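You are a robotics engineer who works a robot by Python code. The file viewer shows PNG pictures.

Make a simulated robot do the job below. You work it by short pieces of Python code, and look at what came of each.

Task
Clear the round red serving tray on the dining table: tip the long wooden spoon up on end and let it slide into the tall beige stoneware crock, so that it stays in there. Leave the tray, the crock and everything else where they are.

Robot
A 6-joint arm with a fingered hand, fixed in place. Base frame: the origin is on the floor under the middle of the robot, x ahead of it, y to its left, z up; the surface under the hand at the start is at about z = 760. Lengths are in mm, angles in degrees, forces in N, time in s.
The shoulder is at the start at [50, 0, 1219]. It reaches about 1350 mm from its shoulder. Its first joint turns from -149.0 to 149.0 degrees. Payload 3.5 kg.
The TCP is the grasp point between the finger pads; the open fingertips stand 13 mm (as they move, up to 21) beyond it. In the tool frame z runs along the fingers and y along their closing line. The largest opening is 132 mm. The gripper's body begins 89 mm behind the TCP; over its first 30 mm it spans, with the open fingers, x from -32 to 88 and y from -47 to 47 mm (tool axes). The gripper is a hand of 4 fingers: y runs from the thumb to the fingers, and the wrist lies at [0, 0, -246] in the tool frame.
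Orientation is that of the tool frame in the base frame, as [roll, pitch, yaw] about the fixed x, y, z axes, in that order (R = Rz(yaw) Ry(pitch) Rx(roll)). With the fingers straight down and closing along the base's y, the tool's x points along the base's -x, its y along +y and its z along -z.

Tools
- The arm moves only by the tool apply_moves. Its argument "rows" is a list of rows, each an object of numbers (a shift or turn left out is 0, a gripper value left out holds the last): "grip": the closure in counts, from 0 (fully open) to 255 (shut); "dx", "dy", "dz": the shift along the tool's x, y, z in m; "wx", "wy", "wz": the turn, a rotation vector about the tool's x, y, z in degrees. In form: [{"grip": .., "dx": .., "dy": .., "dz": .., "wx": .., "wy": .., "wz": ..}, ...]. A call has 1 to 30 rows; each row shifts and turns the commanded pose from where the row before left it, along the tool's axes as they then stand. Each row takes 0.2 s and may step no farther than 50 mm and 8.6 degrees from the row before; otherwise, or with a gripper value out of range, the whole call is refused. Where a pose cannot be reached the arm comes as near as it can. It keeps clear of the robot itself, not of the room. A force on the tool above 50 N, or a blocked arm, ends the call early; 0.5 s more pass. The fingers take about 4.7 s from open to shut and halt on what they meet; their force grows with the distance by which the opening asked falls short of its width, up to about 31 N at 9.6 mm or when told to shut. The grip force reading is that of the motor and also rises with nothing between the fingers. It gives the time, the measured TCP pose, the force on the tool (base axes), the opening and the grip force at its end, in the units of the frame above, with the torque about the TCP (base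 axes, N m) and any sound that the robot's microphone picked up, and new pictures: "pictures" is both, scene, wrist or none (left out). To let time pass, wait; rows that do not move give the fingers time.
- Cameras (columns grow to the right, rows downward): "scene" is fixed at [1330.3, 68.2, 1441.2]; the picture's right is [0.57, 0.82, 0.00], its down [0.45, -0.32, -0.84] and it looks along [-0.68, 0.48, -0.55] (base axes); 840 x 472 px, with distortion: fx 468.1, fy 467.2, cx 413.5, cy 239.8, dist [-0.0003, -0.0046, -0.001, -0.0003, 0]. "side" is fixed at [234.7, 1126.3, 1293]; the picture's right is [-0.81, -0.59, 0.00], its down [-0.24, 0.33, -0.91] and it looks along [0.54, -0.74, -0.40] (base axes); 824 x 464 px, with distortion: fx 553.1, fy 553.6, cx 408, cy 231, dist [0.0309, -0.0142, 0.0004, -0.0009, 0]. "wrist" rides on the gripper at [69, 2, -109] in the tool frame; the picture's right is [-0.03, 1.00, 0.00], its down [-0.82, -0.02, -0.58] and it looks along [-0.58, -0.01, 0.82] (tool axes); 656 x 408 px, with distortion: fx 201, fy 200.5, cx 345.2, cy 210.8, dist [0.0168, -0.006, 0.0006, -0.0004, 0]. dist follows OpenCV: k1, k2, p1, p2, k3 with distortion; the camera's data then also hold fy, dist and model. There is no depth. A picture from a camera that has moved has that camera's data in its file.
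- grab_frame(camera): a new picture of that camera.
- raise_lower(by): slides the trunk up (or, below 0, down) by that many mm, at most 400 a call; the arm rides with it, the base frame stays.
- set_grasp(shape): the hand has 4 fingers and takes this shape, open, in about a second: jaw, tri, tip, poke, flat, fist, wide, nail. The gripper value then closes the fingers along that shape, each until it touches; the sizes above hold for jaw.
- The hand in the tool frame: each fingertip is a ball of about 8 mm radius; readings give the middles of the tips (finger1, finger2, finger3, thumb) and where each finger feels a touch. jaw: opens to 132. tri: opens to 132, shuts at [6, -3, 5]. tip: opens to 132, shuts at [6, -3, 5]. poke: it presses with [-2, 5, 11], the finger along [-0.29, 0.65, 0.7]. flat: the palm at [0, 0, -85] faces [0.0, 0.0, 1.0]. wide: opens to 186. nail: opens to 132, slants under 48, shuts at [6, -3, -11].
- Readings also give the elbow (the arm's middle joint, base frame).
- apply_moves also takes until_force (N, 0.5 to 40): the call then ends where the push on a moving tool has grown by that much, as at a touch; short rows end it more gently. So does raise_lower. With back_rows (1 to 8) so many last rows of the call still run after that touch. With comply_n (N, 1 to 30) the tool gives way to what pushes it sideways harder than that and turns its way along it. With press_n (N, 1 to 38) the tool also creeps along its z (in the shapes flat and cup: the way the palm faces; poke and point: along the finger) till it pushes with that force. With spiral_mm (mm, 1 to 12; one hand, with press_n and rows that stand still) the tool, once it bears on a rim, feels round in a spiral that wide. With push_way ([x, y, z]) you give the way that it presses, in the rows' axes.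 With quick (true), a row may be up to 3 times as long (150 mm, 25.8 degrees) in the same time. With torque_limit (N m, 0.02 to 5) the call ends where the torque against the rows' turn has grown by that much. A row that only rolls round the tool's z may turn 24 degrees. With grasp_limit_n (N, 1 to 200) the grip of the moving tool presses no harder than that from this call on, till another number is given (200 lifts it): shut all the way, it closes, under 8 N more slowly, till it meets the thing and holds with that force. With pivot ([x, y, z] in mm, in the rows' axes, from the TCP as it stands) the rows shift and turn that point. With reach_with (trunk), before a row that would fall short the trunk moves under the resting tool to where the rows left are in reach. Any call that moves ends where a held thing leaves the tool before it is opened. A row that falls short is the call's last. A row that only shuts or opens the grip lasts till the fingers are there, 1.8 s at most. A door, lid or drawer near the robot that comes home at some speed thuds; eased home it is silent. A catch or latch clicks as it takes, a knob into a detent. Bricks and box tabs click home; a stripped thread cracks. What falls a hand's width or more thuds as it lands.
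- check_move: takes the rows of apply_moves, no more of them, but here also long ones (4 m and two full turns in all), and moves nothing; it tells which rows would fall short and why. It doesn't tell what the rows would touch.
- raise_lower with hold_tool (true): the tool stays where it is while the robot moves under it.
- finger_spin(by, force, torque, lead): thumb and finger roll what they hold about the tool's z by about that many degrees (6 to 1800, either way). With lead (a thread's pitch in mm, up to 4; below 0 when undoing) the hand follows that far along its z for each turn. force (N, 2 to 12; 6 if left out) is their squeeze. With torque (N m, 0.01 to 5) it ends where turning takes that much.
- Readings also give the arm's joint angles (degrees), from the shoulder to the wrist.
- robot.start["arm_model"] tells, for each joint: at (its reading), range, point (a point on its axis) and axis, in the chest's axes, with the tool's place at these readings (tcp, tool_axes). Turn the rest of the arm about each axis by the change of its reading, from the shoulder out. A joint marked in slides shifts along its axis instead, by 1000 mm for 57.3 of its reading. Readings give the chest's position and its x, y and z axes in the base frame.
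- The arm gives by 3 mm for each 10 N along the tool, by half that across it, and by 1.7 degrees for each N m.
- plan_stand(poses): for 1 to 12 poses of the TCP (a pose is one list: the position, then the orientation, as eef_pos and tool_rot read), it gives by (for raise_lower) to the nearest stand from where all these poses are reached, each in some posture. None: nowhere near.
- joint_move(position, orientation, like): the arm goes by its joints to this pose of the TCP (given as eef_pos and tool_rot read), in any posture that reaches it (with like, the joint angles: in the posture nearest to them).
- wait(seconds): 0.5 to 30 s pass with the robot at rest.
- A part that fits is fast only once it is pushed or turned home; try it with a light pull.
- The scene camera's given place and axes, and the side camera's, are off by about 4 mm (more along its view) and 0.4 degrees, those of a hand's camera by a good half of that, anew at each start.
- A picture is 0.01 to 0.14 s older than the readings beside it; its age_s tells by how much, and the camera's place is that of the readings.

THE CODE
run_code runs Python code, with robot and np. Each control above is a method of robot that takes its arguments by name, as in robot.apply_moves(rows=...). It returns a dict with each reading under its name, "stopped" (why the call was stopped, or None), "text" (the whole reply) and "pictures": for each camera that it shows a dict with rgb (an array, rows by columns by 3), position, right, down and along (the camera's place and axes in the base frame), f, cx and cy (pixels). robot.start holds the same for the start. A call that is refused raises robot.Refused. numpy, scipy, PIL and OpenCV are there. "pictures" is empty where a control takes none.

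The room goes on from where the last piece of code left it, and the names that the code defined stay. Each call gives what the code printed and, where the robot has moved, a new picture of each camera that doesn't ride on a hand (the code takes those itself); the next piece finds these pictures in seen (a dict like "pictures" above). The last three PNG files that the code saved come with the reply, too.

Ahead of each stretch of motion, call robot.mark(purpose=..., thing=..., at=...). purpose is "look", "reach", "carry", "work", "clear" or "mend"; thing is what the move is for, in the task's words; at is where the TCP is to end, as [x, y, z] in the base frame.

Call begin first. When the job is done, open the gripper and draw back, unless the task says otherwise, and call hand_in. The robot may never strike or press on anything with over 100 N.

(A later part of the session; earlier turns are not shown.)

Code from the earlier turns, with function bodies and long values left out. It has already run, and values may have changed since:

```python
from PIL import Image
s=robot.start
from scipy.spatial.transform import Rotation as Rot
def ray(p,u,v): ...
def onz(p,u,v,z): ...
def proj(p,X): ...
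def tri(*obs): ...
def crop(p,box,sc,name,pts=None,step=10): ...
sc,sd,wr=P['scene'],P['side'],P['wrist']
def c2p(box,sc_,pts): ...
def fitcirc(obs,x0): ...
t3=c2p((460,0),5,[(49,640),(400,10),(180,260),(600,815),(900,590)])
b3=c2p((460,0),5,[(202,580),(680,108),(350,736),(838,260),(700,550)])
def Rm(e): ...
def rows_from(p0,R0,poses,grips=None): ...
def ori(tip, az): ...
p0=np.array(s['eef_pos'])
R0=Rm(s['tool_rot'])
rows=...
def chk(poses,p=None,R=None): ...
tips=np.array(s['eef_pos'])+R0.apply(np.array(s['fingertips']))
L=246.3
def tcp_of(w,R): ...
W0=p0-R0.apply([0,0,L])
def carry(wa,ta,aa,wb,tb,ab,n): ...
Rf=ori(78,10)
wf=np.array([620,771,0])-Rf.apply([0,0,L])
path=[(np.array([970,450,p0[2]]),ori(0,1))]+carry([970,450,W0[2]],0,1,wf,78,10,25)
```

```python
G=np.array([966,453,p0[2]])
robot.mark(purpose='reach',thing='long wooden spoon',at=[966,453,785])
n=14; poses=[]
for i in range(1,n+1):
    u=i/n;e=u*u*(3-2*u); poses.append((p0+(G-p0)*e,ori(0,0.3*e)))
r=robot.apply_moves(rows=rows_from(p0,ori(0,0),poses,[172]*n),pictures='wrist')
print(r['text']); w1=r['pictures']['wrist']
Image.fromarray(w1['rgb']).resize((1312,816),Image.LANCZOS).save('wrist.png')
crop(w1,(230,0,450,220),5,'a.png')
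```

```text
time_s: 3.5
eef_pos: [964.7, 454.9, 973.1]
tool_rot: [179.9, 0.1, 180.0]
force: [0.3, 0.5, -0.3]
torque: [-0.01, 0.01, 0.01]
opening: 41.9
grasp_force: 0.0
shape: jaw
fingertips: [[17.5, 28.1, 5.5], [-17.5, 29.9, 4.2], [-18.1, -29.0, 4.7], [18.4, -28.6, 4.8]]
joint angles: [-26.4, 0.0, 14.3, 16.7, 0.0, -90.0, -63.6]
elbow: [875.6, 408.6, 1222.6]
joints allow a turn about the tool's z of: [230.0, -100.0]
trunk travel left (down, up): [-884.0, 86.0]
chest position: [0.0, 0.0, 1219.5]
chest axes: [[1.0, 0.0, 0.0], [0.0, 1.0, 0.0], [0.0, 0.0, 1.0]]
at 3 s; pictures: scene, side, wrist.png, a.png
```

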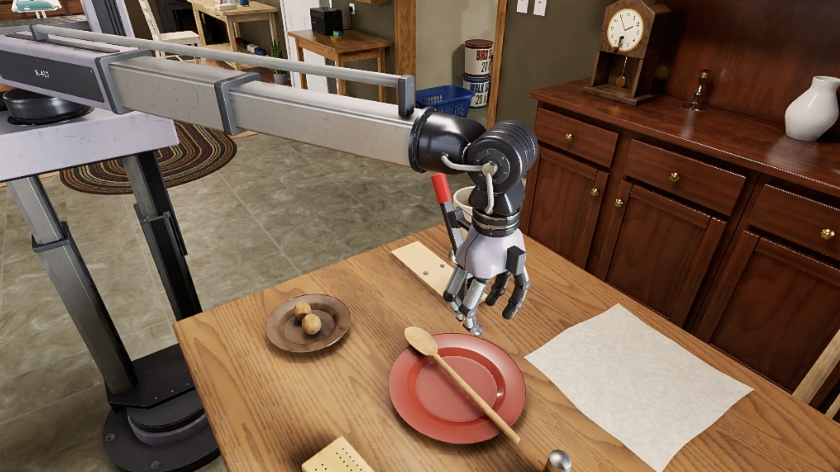

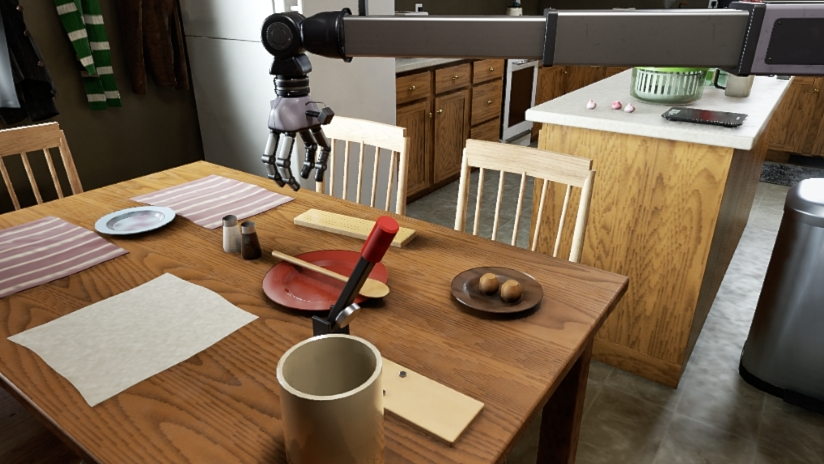

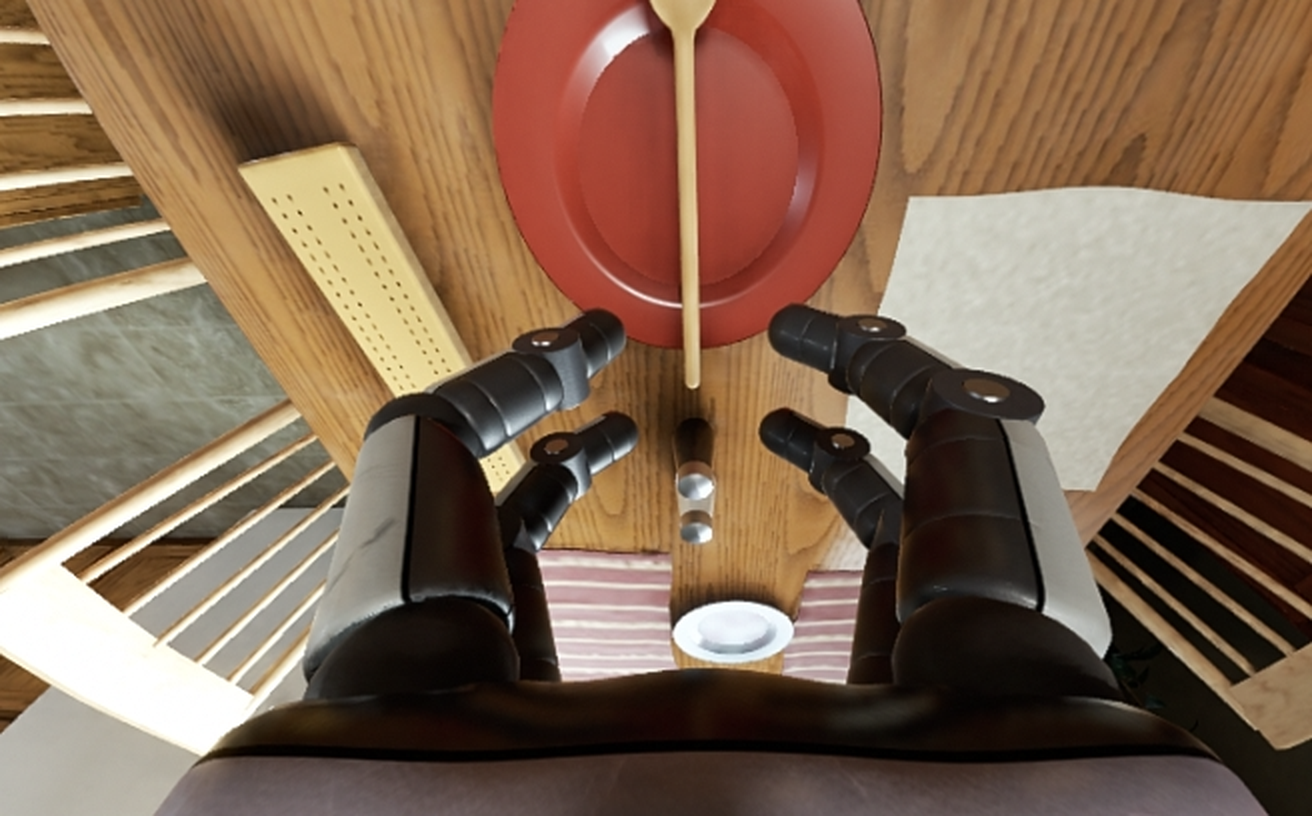

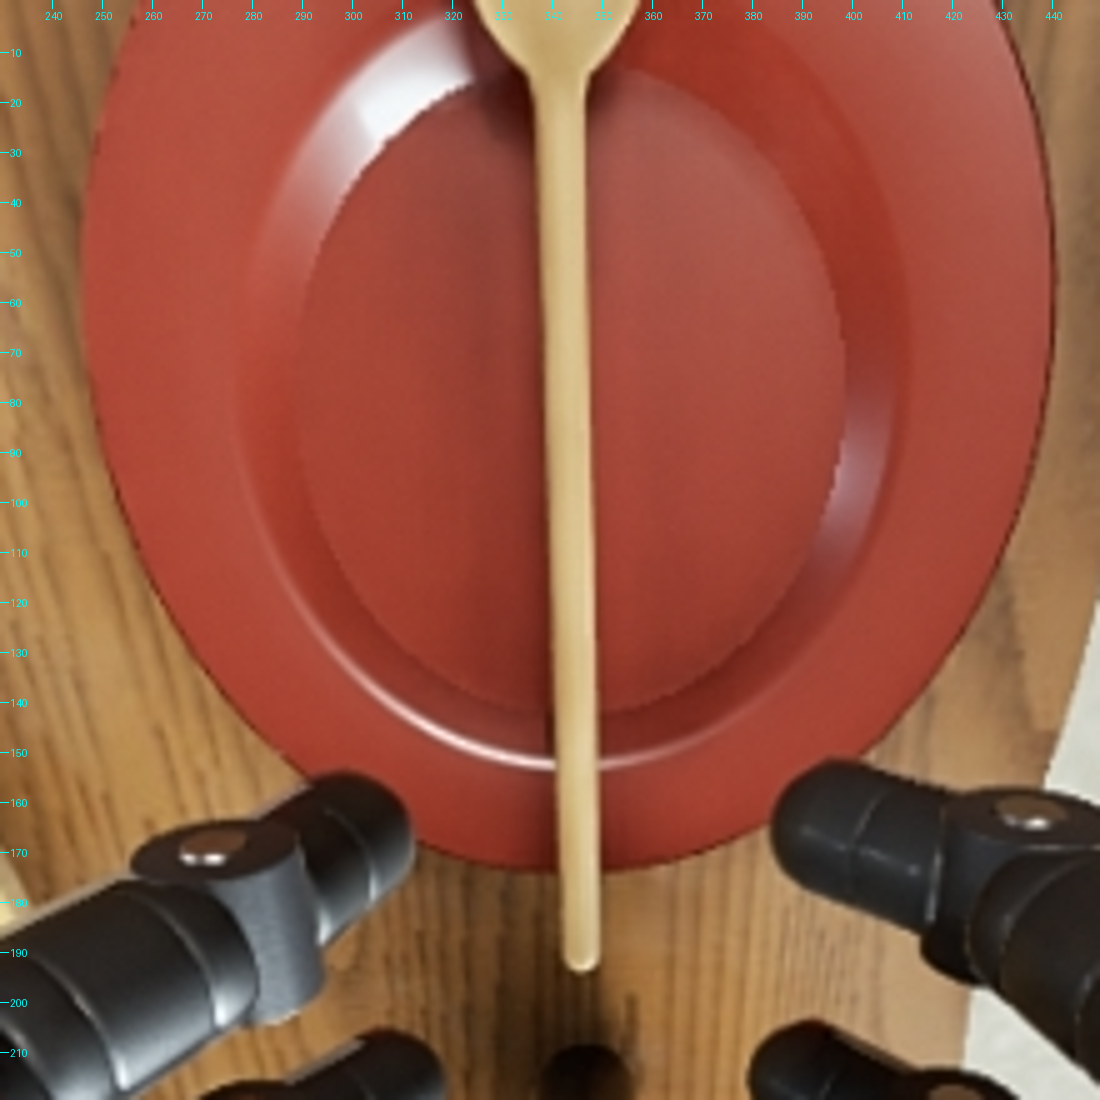

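```python
print(w1['position'])
print('neck',tri((wr,610.5,27),(w1,341.5,17)))
for z in (782,785,788,791):
    print(z,onz(w1,341.5,17,z).round(1),onz(w1,345.2,176,z).round(1),onz(w1,345.7,193,z).round(1),'|',onz(wr,610.5,27,z).round(1),onz(wr,527.5,182,z).round(1))
t4=c2p((230,0),5,[(82,280),(1057,280),(135,0),(995,0),(300,772),(880,742),(520,871),(650,868)])
b4=c2p((230,0),5,[(297,410),(846,400),(470,78),(680,88),(520,711),(650,707),(400,132)])
print('tray',fitcirc([(wr,t3),(w1,t4)],[920,450,780,120]),'floor',fitcirc([(wr,b3),(w1,b4)],[920,450,765,70]))
print('crib',tri((wr,346.3,90.5),(w1,119.5,83)), tri((wr,403,81),(w1,173,73.5)), tri((sc,341,435.5),(sd,400,242.5)))
print('width',onz(w1,338.6,90,786)-onz(w1,347.6,90,786))
```

```text
[ 896.   456.3 1081.7]
neck (array([850.4777523 , 454.02455454, 788.03217403]), [1.1, 1.1])
782 [850.7 453.9 782. ] [1038.   453.2  782. ] [1069.9  453.2  782. ] | [848.7 460.2 782. ] [1040.3  461.7  782. ]
785 [851.1 453.9 785. ] [1036.5  453.2  785. ] [1068.1  453.2  785. ] | [849.1 457.2 785. ] [1038.7  458.7  785. ]
788 [851.6 454.  788. ] [1035.1  453.2  788. ] [1066.4  453.3  788. ] | [849.4 454.3 788. ] [1037.1  455.7  788. ]
791 [852. 454. 791.] [1033.7  453.3  791. ] [1064.6  453.3  791. ] | [849.7 451.3 791. ] [1035.5  452.8  791. ]
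tray (array([916.1, 454. , 778.7, 120.3]), np.float64(0.7375386161806706)) floor (array([915.9, 454.7, 765.8,  72.9]), np.float64(1.3729940031238936))
crib (array([904.05708905, 167.00934068, 773.18626632]), [0.5, 0.5]) (array([895.64970647, 240.10805602, 772.4262135 ]), [0.7, 0.7]) (array([899.19155802, 233.57188511, 774.65984022]), [2.5, 2.5])
width [ -0.27841713 -11.32894661   0.        ]
at 3 s; pictures: none, as the robot has not moved
```

```python
robot.mark(purpose='reach',thing='long wooden spoon',at=[965,454,789])
r=robot.raise_lower(by=-184.5); print(r['text'])
w2=robot.grab_frame(camera='wrist')['pictures']['wrist']
crop(w2,(230,60,460,300),4,'a.png')
s2=robot.grab_frame(camera='scene')['pictures']['scene'];d2=robot.grab_frame(camera='side')['pictures']['side']
crop(s2,(380,315,540,455),7,'b.png');crop(d2,(250,205,410,335),7,'c.png')
```

```text
time_s: 5.9
eef_pos: [965.1, 453.5, 786.6]
tool_rot: [179.9, 0.1, 180.0]
force: [-0.1, 0.7, 0.5]
torque: [0.01, 0.01, -0.01]
opening: 41.9
grasp_force: 0.0
shape: jaw
fingertips: [[17.5, 28.1, 5.5], [-17.5, 29.9, 4.2], [-18.1, -29.0, 4.7], [18.4, -28.6, 4.8]]
joint angles: [-26.4, 0.0, 14.3, 16.7, 0.0, -90.0, -63.6]
elbow: [873.9, 406.8, 1033.9]
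trunk travel left (down, up): [-699.0, 271.0]
chest position: [0.4, 1.2, 1033.4]
chest axes: [[1.0, 0.0, 0.0], [0.0, 1.0, 0.0], [0.0, 0.0, 1.0]]
at 6 s; pictures: scene, side, a.png, b.png, c.png
```

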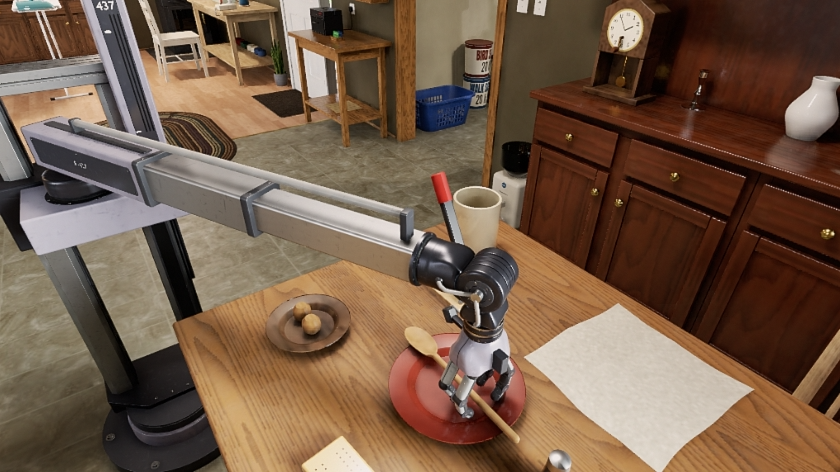

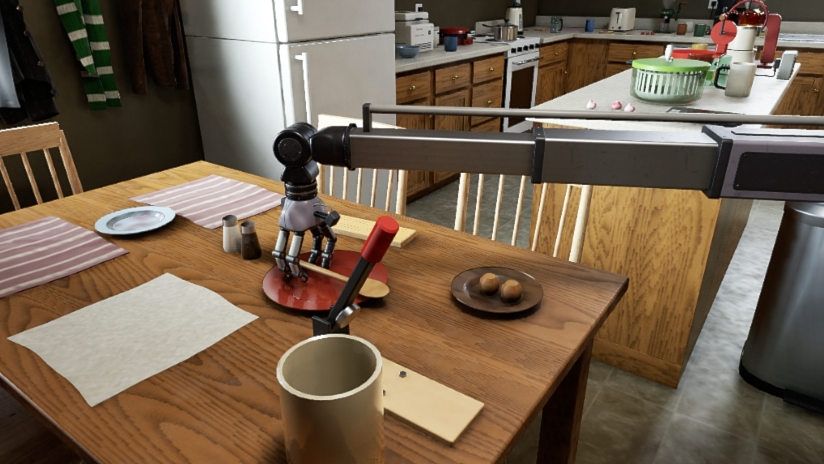

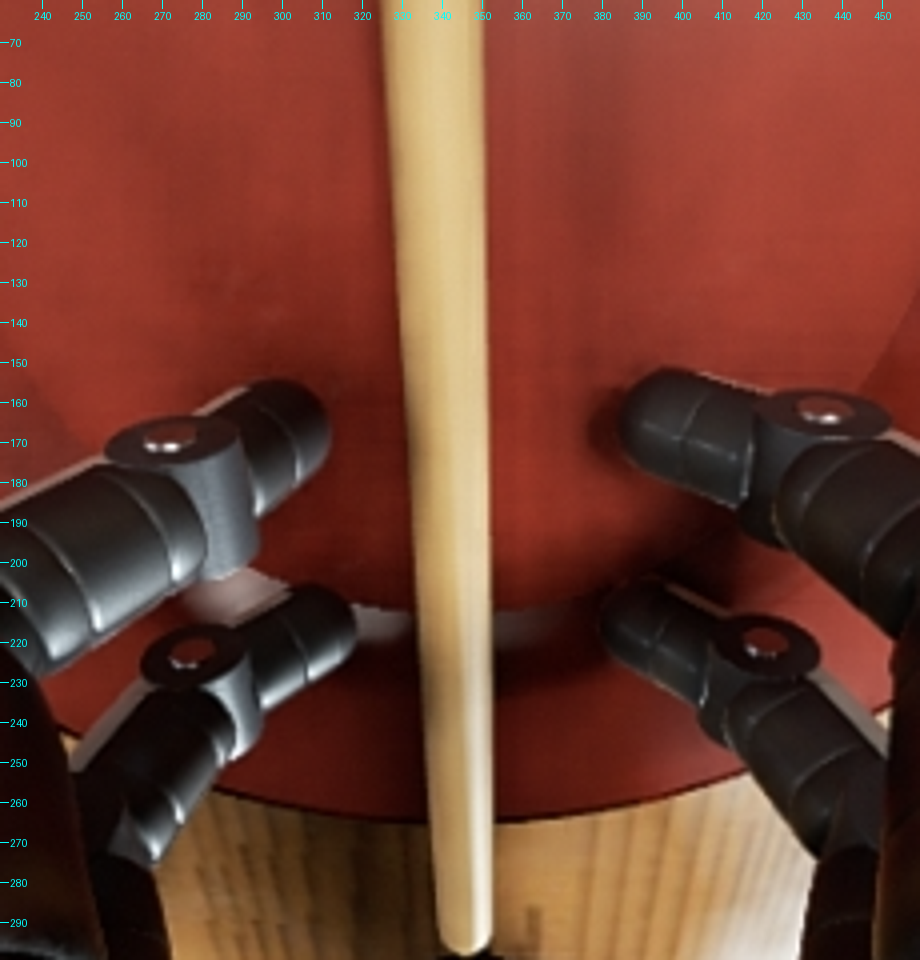

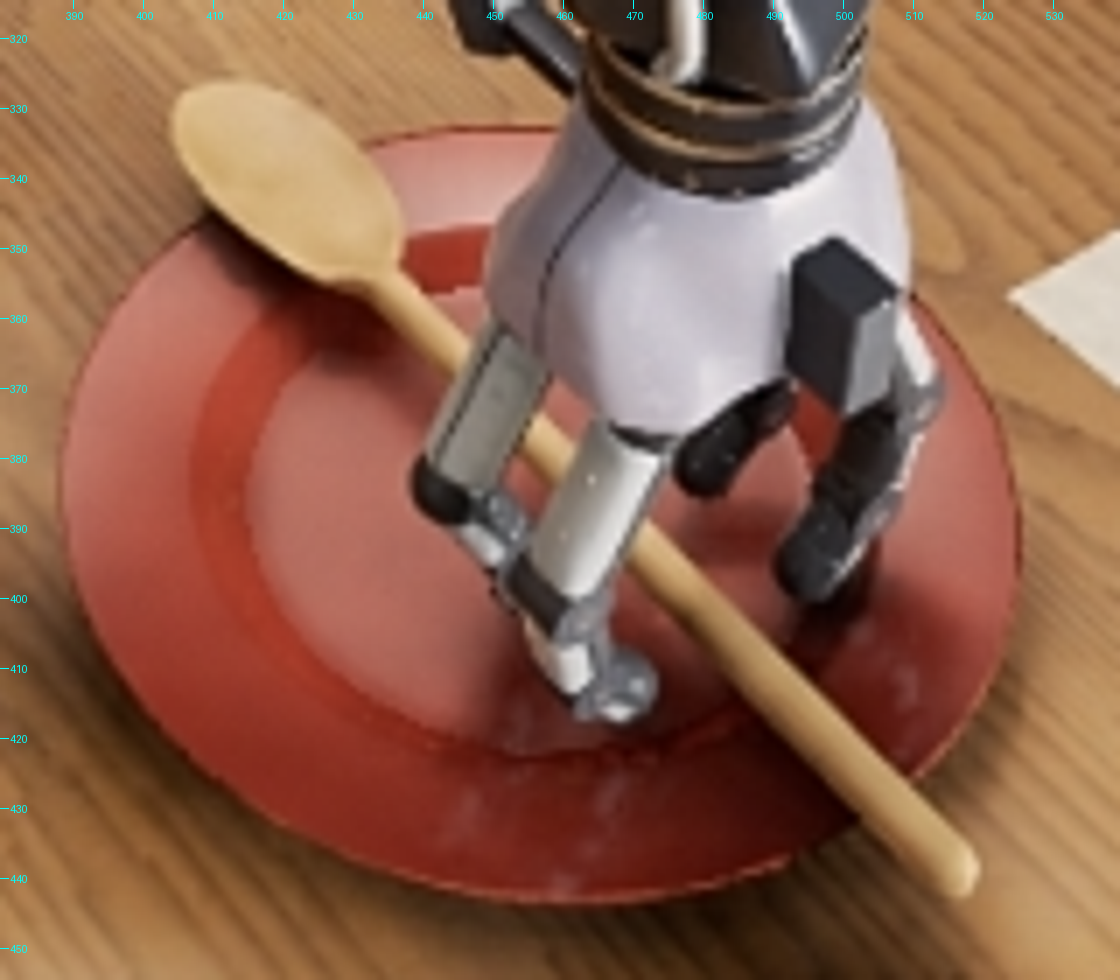

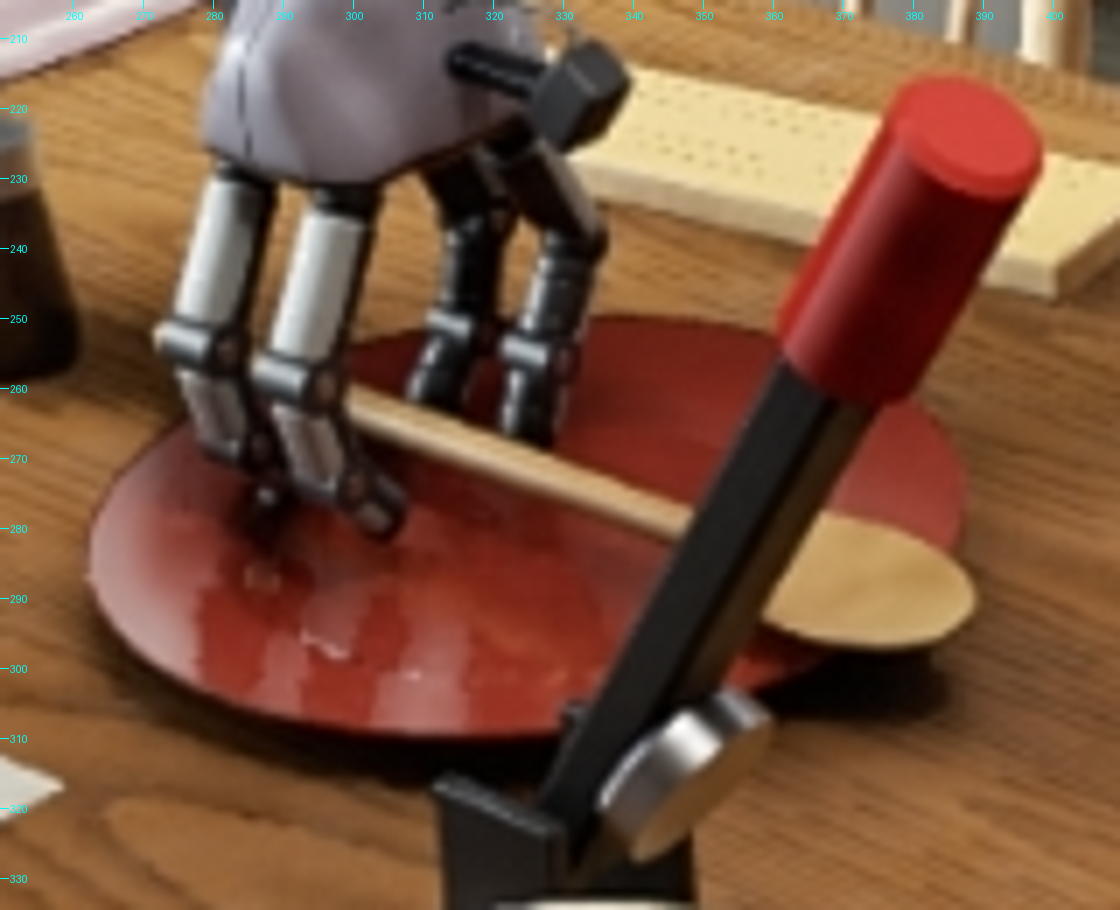

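```python
tips=np.array(r['eef_pos'])+Rm(r['tool_rot']).apply(np.array(r['fingertips']));print(tips)
print(proj(s2,tips),proj(d2,tips))
os_=(np.array([[479.9,381.4],[494.9,396.2],[469.2,412.4]])-proj(s2,tips)[:3]);print(os_);os_=os_.mean(0)
od=np.array([303.5,277.6])-proj(d2,tips)[0];print(od)
def ony(p,u,v,y):
    o,d=ray(p,u,v); return o+d*(y-o[1])/d[1]
for y in (449.5,451):
    print(ony(s2,476-os_[0],397-os_[1],y),ony(d2,311-od[0],266.4-od[1],y))
print('end',tri((w1,345.7,192),(w2,345.3,295)))
print('tray',onz(w1,345,174,778),onz(w2,345,265,778), tri((w1,345,174),(w2,345,265)))
```

```text
[[947.60954035 481.60955651 781.11851716]
 [982.60721263 483.40728484 782.48274128]
 [983.2082638  424.50824721 781.88099031]
 [946.70849271 424.90842114 781.71798426]]
[[480.82334604 381.30948648]
 [495.45476214 393.69147726]
 [469.41915433 411.06886658]
 [455.52009051 396.05365963]] [[304.17108943 277.02148736]
 [290.71386353 271.74146672]
 [312.09740982 260.84281676]
 [325.07233662 265.8286185 ]]
[[-0.92334604  0.09051352]
 [-0.55476214  2.50852274]
 [-0.21915433  1.33113342]]
[-0.67108943  0.57851264]
[971.62157427 449.5        790.53470899] [958.7324742  449.5        788.44939022]
[970.21056552 451.         787.9750501 ] [957.1277923  451.         789.56763182]
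end (array([1063.72862174,  452.6621186 ,  789.2007307 ]), [0.7, 0.7])
tray [1036.26428465  452.88096167  778.        ] [1035.77328098  452.39682     778.        ] (array([1036.55441756,  452.62513024,  777.35675673]), [0.2, 0.2])
at 6 s; pictures: none, as the robot has not moved
```

```python
robot.mark(purpose='reach',thing='long wooden spoon',at=[965,450.5,791])
r=robot.raise_lower(by=4); print(r['eef_pos'])
r=robot.apply_moves(rows=[dict(grip=255,dy=-0.0016),dict(grip=255,dy=-0.0016)]+[dict(grip=255)]*7,grasp_limit_n=16,pictures='wrist')
print(r['text']); w3=r['pictures']['wrist']
crop(w3,(230,60,460,300),4,'a.png')
s2=robot.grab_frame(camera='scene')['pictures']['scene'];d2=robot.grab_frame(camera='side')['pictures']['side']
crop(s2,(380,315,540,455),7,'b.png');crop(d2,(250,205,410,335),7,'c.png')
```

```text
[965.6, 453.6, 791.4]
time_s: 8.4
eef_pos: [964.9, 450.4, 791.6]
tool_rot: [179.9, 0.1, 180.0]
force: [-0.4, -0.5, 0.1]
mean force: [0.05, -0.06, 0.03]
torque: [0.0, -0.05, -0.01]
opening: 8.3
grasp_force: 16.0
shape: jaw
fingertips: [[18.8, 11.7, 5.6], [-17.4, 12.2, 4.2], [-17.6, -11.5, 4.1], [17.9, -10.1, 5.2]]
touch: [[17.6, 5.7, 3.7], [-18.7, 5.8, 4.1], [-18.3, -6.1, 5.4], [17.6, -4.6, 5.3]]
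joint angles: [-26.2, 0.0, 14.3, 16.7, 0.0, -90.0, -63.8]
elbow: [875.3, 408.7, 1042.3]
joints allow a turn about the tool's z of: [230.0, -100.0]
trunk travel left (down, up): [-703.0, 267.0]
chest position: [-0.8, -0.9, 1040.1]
chest axes: [[1.0, 0.0, 0.0], [0.0, 1.0, 0.0], [0.0, 0.0, 1.0]]
at 8 s; pictures: scene, side, a.png, b.png, c.png
```

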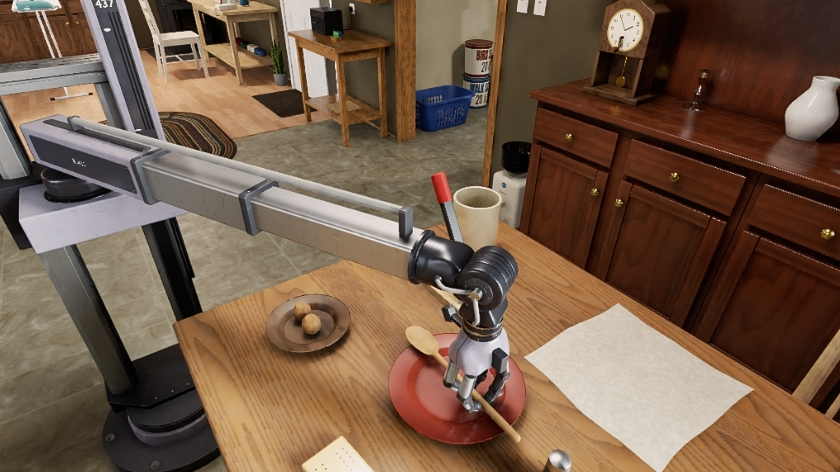

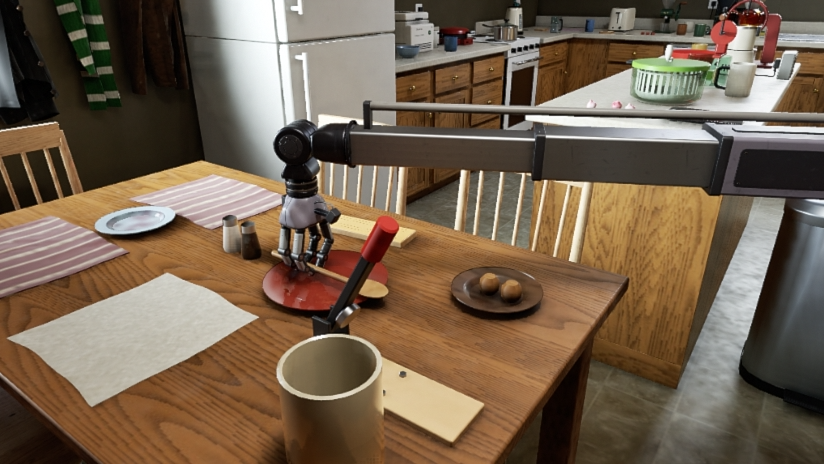

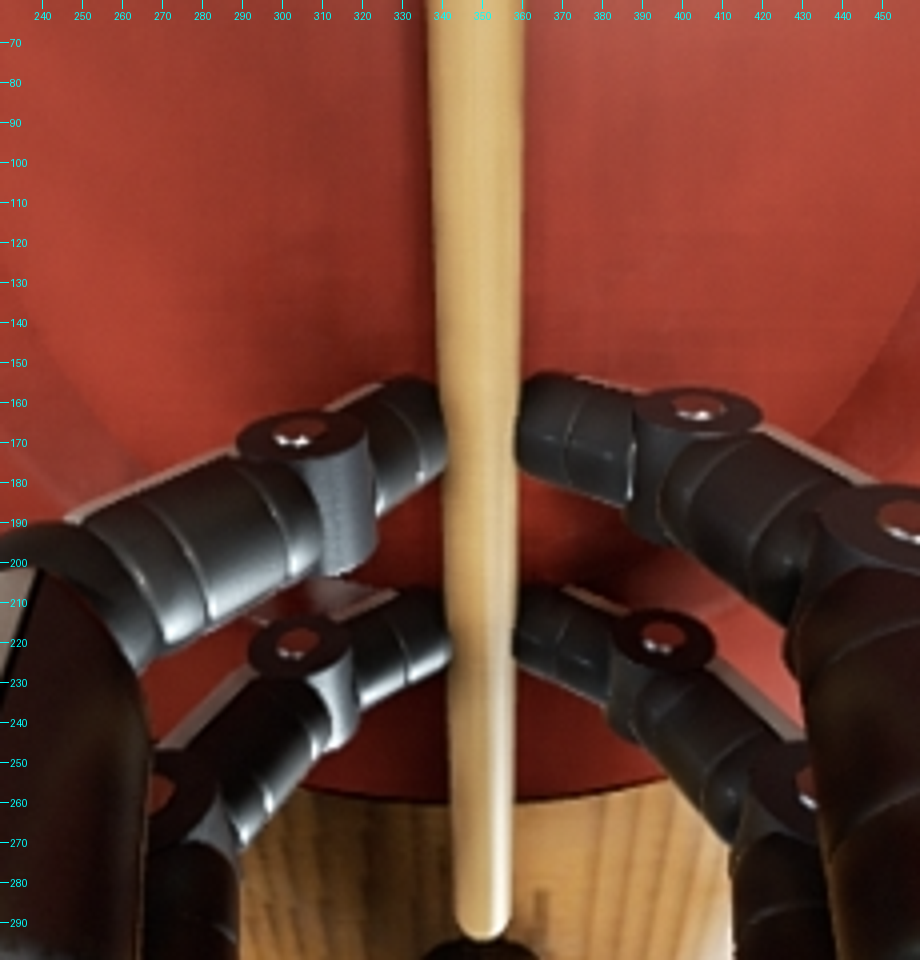

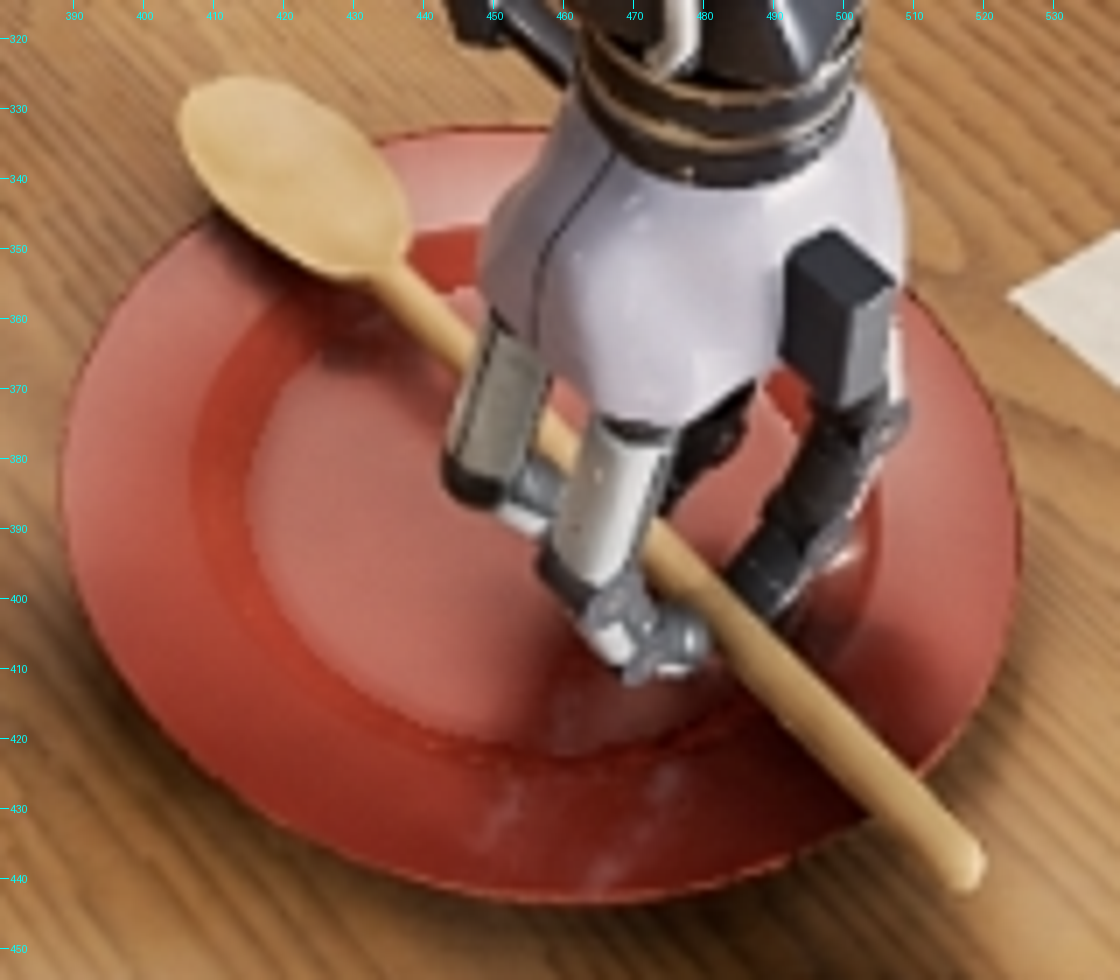

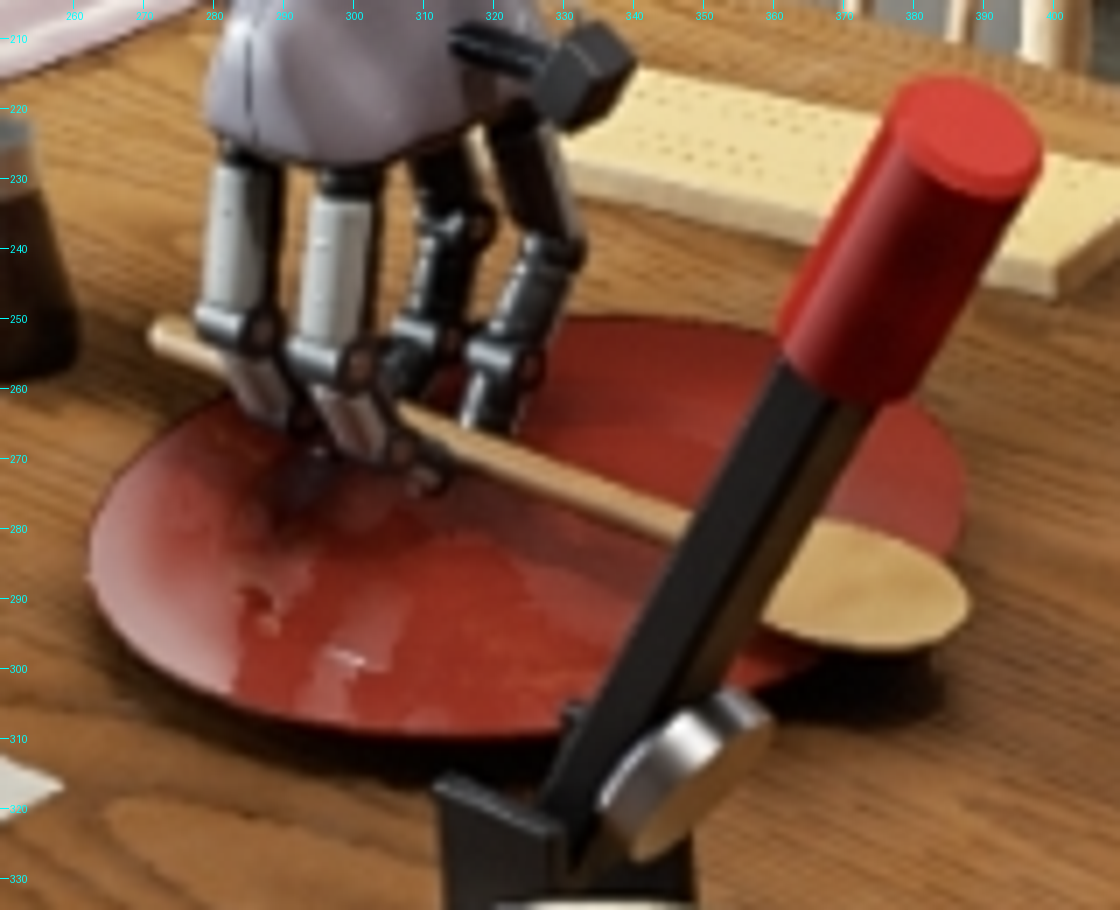

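```python
def carry_path(pstart,Wz,n=26,end=(618.2,773),ctrl=(900,760),tipf=78,azf=10):
    out=[]
    for i in range(1,n+1):
        u=i/n;e=u*u*(3-2*u)
        xy=(1-e)**2*np.array(pstart[:2])+2*e*(1-e)*np.array(ctrl)+e*e*np.array(end)
        v=min(1,u/0.85);f=v*v*(3-2*v)
        R=ori(tipf*f,azf*e)
        out.append((np.array([xy[0],xy[1],Wz+R.apply([0,0,L])[2]]),R))
    return out
lev=np.linspace([746,624,827],[628,623,1026],60)
t_=np.linspace(0,2*np.pi,90);rim=np.stack([601.5+58*np.cos(t_),770+58*np.sin(t_),909+0*t_],1)
spoon=np.array([[x,0,4] for x in np.linspace(-102,196,30)]+[[x,y,4] for x in (135,155,175) for y in(-25,25)])
hand=np.array([[x,y,z] for x in(-35,0,35) for y in(-60,0,60) for z in np.linspace(-138,13,8)]+[[88,y,z] for y in(-20,20) for z in(-89,-130)]+[[x,y,z] for x in(-55,55) for y in(-55,0,55) for z in(-180,-246,-290)])
from scipy.spatial.distance import cdist
pg=np.array([965.1,450.5,791.3]);lift=190;Wz=pg[2]+L+lift
path=carry_path(pg,Wz)
for q,Q in path:
    S=q+Q.apply(spoon);H=q+Q.apply(hand)
    print(q.round(),'tip',S[29].round(),'lever: spoon',round(cdist(S,lev).min()-16),'hand',round(cdist(H,lev).min()-16),'rim',round(cdist(S,rim).min()))
rows=rows_from(pg+[0,0,lift],ori(0,0),path)
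print(max(np.linalg.norm([a['dx'],a['dy'],a['dz']]) for a in rows),max(np.linalg.norm([a['wx'],a['wy'],a['wz']]) for a in rows))
print(robot.check_move(rows=rows)['text'])
```

```text
[965. 453. 981.] tip [769. 453. 976.] lever: spoon 168 hand 239 rim 297
[963. 461. 981.] tip [767. 460. 971.] lever: spoon 161 hand 234 rim 289
[960. 473. 982.] tip [765. 472. 964.] lever: spoon 149 hand 227 rim 277
[956. 489. 983.] tip [762. 487. 956.] lever: spoon 133 hand 219 rim 262
[950. 508. 985.] tip [758. 504. 947.] lever: spoon 115 hand 210 rim 244
[944. 529. 989.] tip [754. 524. 937.] lever: spoon 95 hand 192 rim 224
[935. 552. 994.] tip [750. 546. 928.] lever: spoon 76 hand 172 rim 204
[ 925.  575. 1001.] tip [746. 568. 920.] lever: spoon 57 hand 153 rim 183
[ 913.  599. 1011.] tip [742. 591. 914.] lever: spoon 37 hand 136 rim 163
[ 899.  622. 1022.] tip [737. 613. 911.] lever: spoon 21 hand 120 rim 143
[ 883.  645. 1035.] tip [733. 635. 910.] lever: spoon 17 hand 104 rim 125
[ 865.  666. 1050.] tip [727. 656. 911.] lever: spoon 26 hand 87 rim 108
[ 846.  686. 1067.] tip [721. 675. 916.] lever: spoon 37 hand 76 rim 93
[ 825.  703. 1084.] tip [714. 693. 922.] lever: spoon 46 hand 72 rim 80
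[ 803.  719. 1101.] tip [706. 708. 931.] lever: spoon 57 hand 75 rim 67
[ 781.  732. 1118.] tip [697. 722. 940.] lever: spoon 67 hand 83 rim 58
[ 757.  743. 1133.] tip [687. 734. 951.] lever: spoon 77 hand 90 rim 54
[ 734.  752. 1147.] tip [675. 744. 961.] lever: spoon 84 hand 99 rim 55
[ 712.  759. 1159.] tip [662. 752. 970.] lever: spoon 90 hand 110 rim 61
[ 690.  764. 1168.] tip [647. 758. 977.] lever: spoon 95 hand 121 rim 69
[ 671.  768. 1174.] tip [632. 762. 982.] lever: spoon 99 hand 129 rim 77
[ 653.  770. 1176.] tip [617. 764. 984.] lever: spoon 102 hand 131 rim 86
[ 639.  772. 1176.] tip [602. 765. 984.] lever: spoon 104 hand 131 rim 92
[ 628.  772. 1176.] tip [591. 766. 984.] lever: spoon 106 hand 130 rim 88
[ 621.  773. 1176.] tip [584. 767. 984.] lever: spoon 108 hand 130 rim 85
[ 618.  773. 1176.] tip [582. 767. 984.] lever: spoon 109 hand 130 rim 84
0.032023207919443304 5.312259139235926
every row is in reach
fingertips at the last pose, as now bent (base frame): [[616.0, 782.0, 969.0], [623.0, 784.0, 1004.0], [626.0, 762.0, 1004.0], [619.0, 761.0, 969.0]]
at 8 s; pictures: scene, side
```

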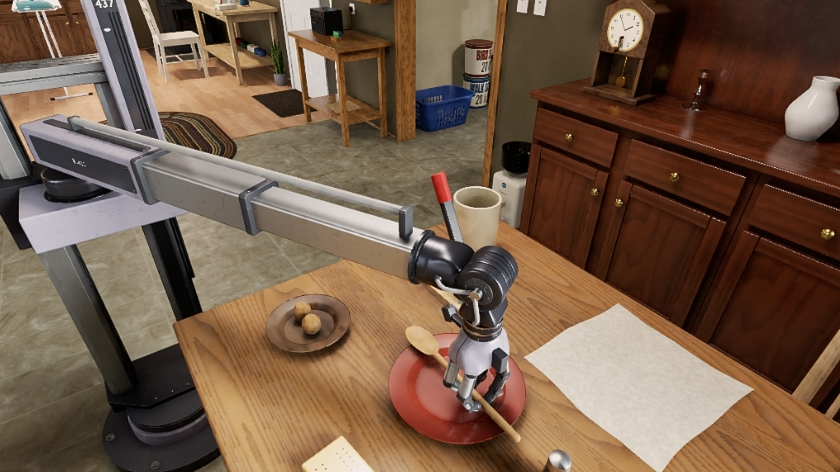

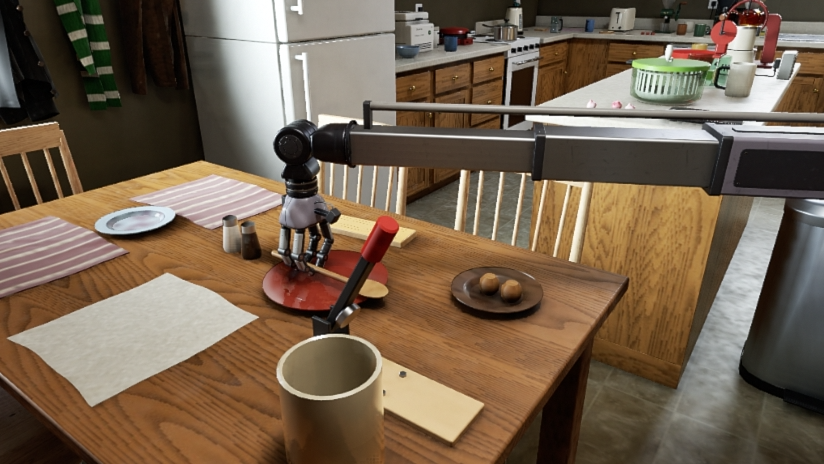

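```python
lift=215;Wz=pg[2]+L+lift
path=carry_path(pg,Wz,ctrl=(1000,775))
cl=np.array([[cdist(q+Q.apply(spoon),lev).min()-16,cdist(q+Q.apply(hand),lev).min()-16,cdist(q+Q.apply(spoon),rim).min()] for q,Q in path]).min(0);print(cl)
rows=rows_from(pg+[0,0,lift],ori(0,0),path)
c=robot.check_move(rows=rows)['text'];print(c)
if c.startswith('every') and cl.min()>45:
    robot.mark(purpose='carry',thing='long wooden spoon',at=[965,450.5,float(pg[2]+lift)])
    r=robot.raise_lower(by=lift);print(r['text'])
    w4=robot.grab_frame(camera='wrist')['pictures']['wrist'];crop(w4,(230,60,460,300),4,'a.png')
```

```text
[ 70.19679444 115.25686739  91.61011751]
every row is in reach
fingertips at the last pose, as now bent (base frame): [[615.0, 782.0, 968.0], [623.0, 784.0, 1004.0], [626.0, 762.0, 1004.0], [619.0, 761.0, 968.0]]
time_s: 11.3
eef_pos: [965.3, 450.2, 1006.5]
tool_rot: [179.9, 0.1, 180.0]
force: [-0.1, -0.1, 0.2]
torque: [-0.02, -0.04, 0.03]
opening: 8.3
grasp_force: 15.3
shape: jaw
fingertips: [[18.8, 11.7, 5.6], [-17.4, 12.2, 4.2], [-18.5, -10.5, 3.9], [17.9, -10.1, 5.2]]
touch: [[18.2, 5.9, 4.5], [-18.3, 7.0, 3.5], [-17.8, -5.9, 5.4], [17.8, -5.0, 4.7]]
joint angles: [-26.2, 0.0, 14.3, 16.7, 0.0, -90.0, -63.8]
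elbow: [874.9, 406.4, 1251.9]
trunk travel left (down, up): [-918.0, 52.0]
chest position: [1.0, 0.4, 1253.7]
chest axes: [[1.0, 0.0, -0.0001], [0.0, 1.0, -0.0001], [0.0001, 0.0001, 1.0]]
at 11 s; pictures: scene, side, a.png
```

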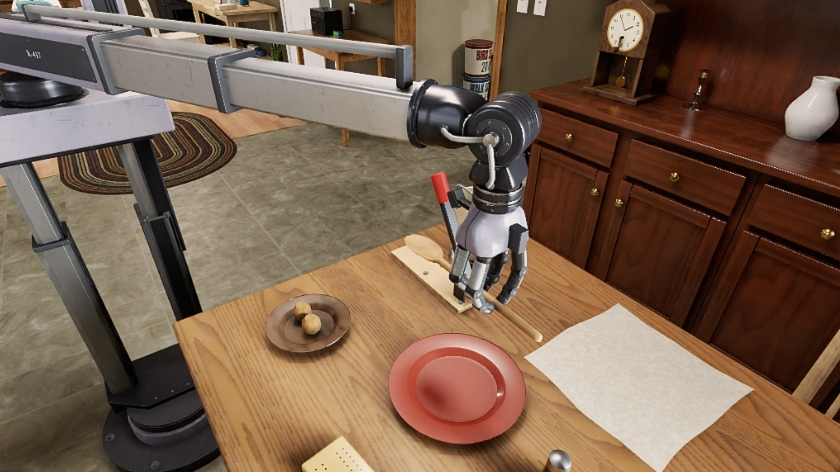

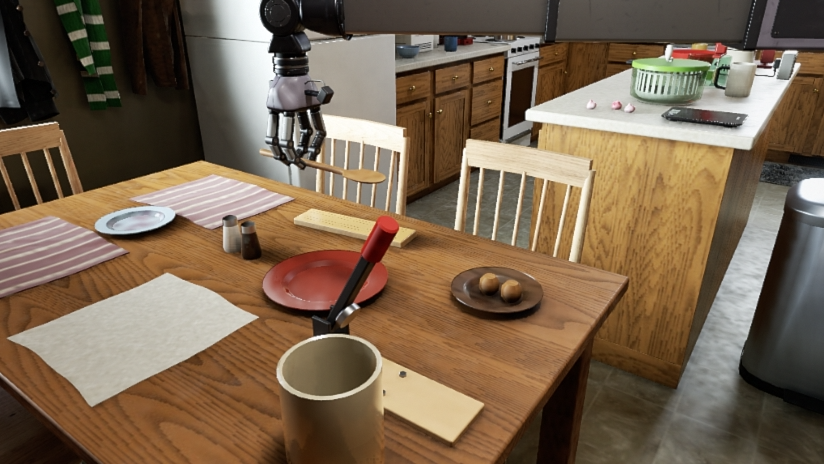

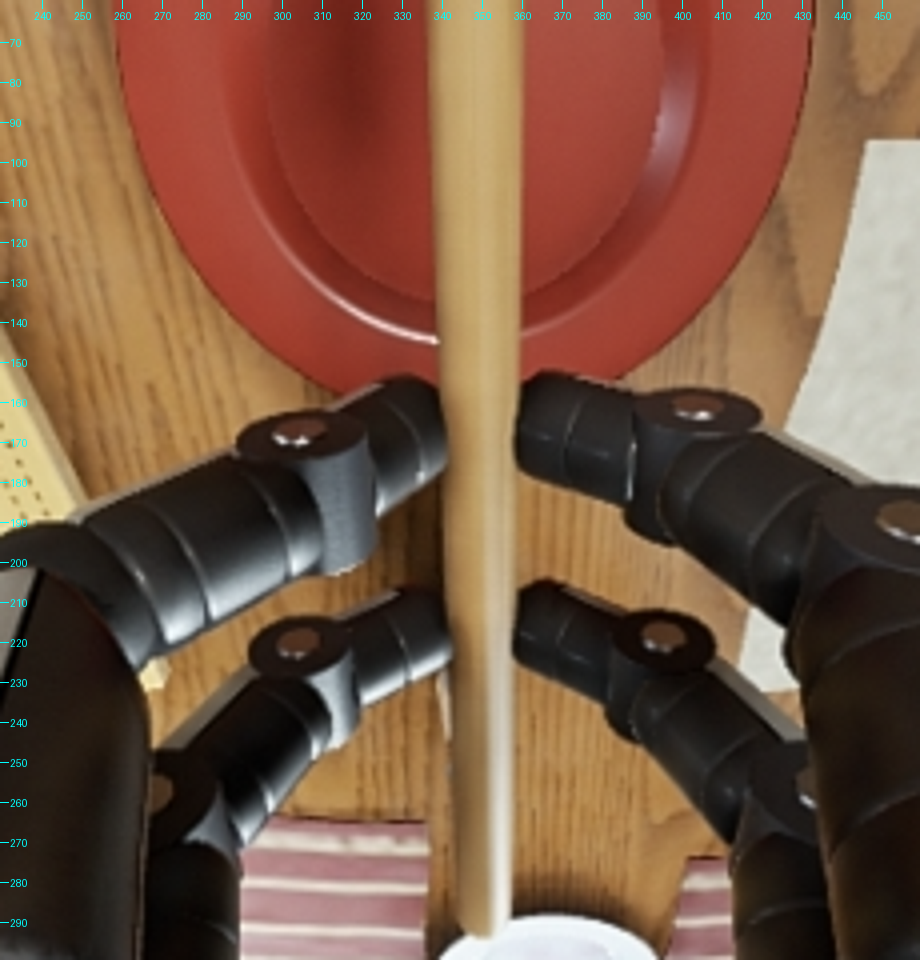

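```python
robot.mark(purpose='carry',thing='long wooden spoon',at=[float(v) for v in path[-1][0]])
r=robot.apply_moves(rows=rows,pictures='wrist');print(r['text'])
w5=r['pictures']['wrist'];Image.fromarray(w5['rgb']).save('c.png')
s5=robot.grab_frame(camera='scene')['pictures']['scene'];d5=robot.grab_frame(camera='side')['pictures']['side']
q=np.array(r['eef_pos']);Q=Rm(r['tool_rot'])
pts=q+Q.apply([[194,0,3],[-102,0,4],[0,0,5]])
crop(s5,(380,0,560,270),4,'a.png',proj(s5,pts),20);crop(d5,(220,0,480,420),3,'b.png',proj(d5,pts),20)
print(pts,proj(s5,pts),proj(d5,pts))
```

```text
time_s: 16.8
eef_pos: [617.0, 770.4, 1203.4]
tool_rot: [-179.4, 78.1, -169.3]
force: [-0.2, -0.5, 0.2]
torque: [-0.02, -0.02, -0.01]
opening: 8.4
grasp_force: 15.8
shape: jaw
fingertips: [[18.8, 11.7, 5.6], [-17.9, 11.0, 4.9], [-17.7, -10.9, 4.5], [17.9, -10.1, 5.2]]
touch: [[17.5, 6.0, 4.1], [-17.7, 6.2, 4.6], [-17.7, -6.6, 5.1], [17.2, -5.3, 4.6]]
joint angles: [-65.7, 0.0, 8.1, 10.2, -75.7, -56.4, -8.2]
elbow: [336.6, 638.1, 1253.5]
joints allow a turn about the tool's z of: [180.0, -160.0]
trunk travel left (down, up): [-918.0, 52.0]
chest position: [0.9, 0.3, 1253.4]
chest axes: [[1.0, 0.0, 0.0], [0.0, 1.0, 0.0], [0.0, 0.0, 1.0]]
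[[ 580.58209995  763.48679511 1012.95067825]
 [ 641.52067284  774.99060091 1302.38314496]
 [ 621.81693496  771.2568839  1202.3690356 ]] [[473.31838193 154.21062262]
 [509.91690402  20.28626076]
 [496.13619113  72.873197  ]] [[341.97308577 285.27356028]
 [262.52446611 -27.32005618]
 [292.41233618  94.2512558 ]]
at 17 s; pictures: scene, side, c.png, a.png, b.png
```

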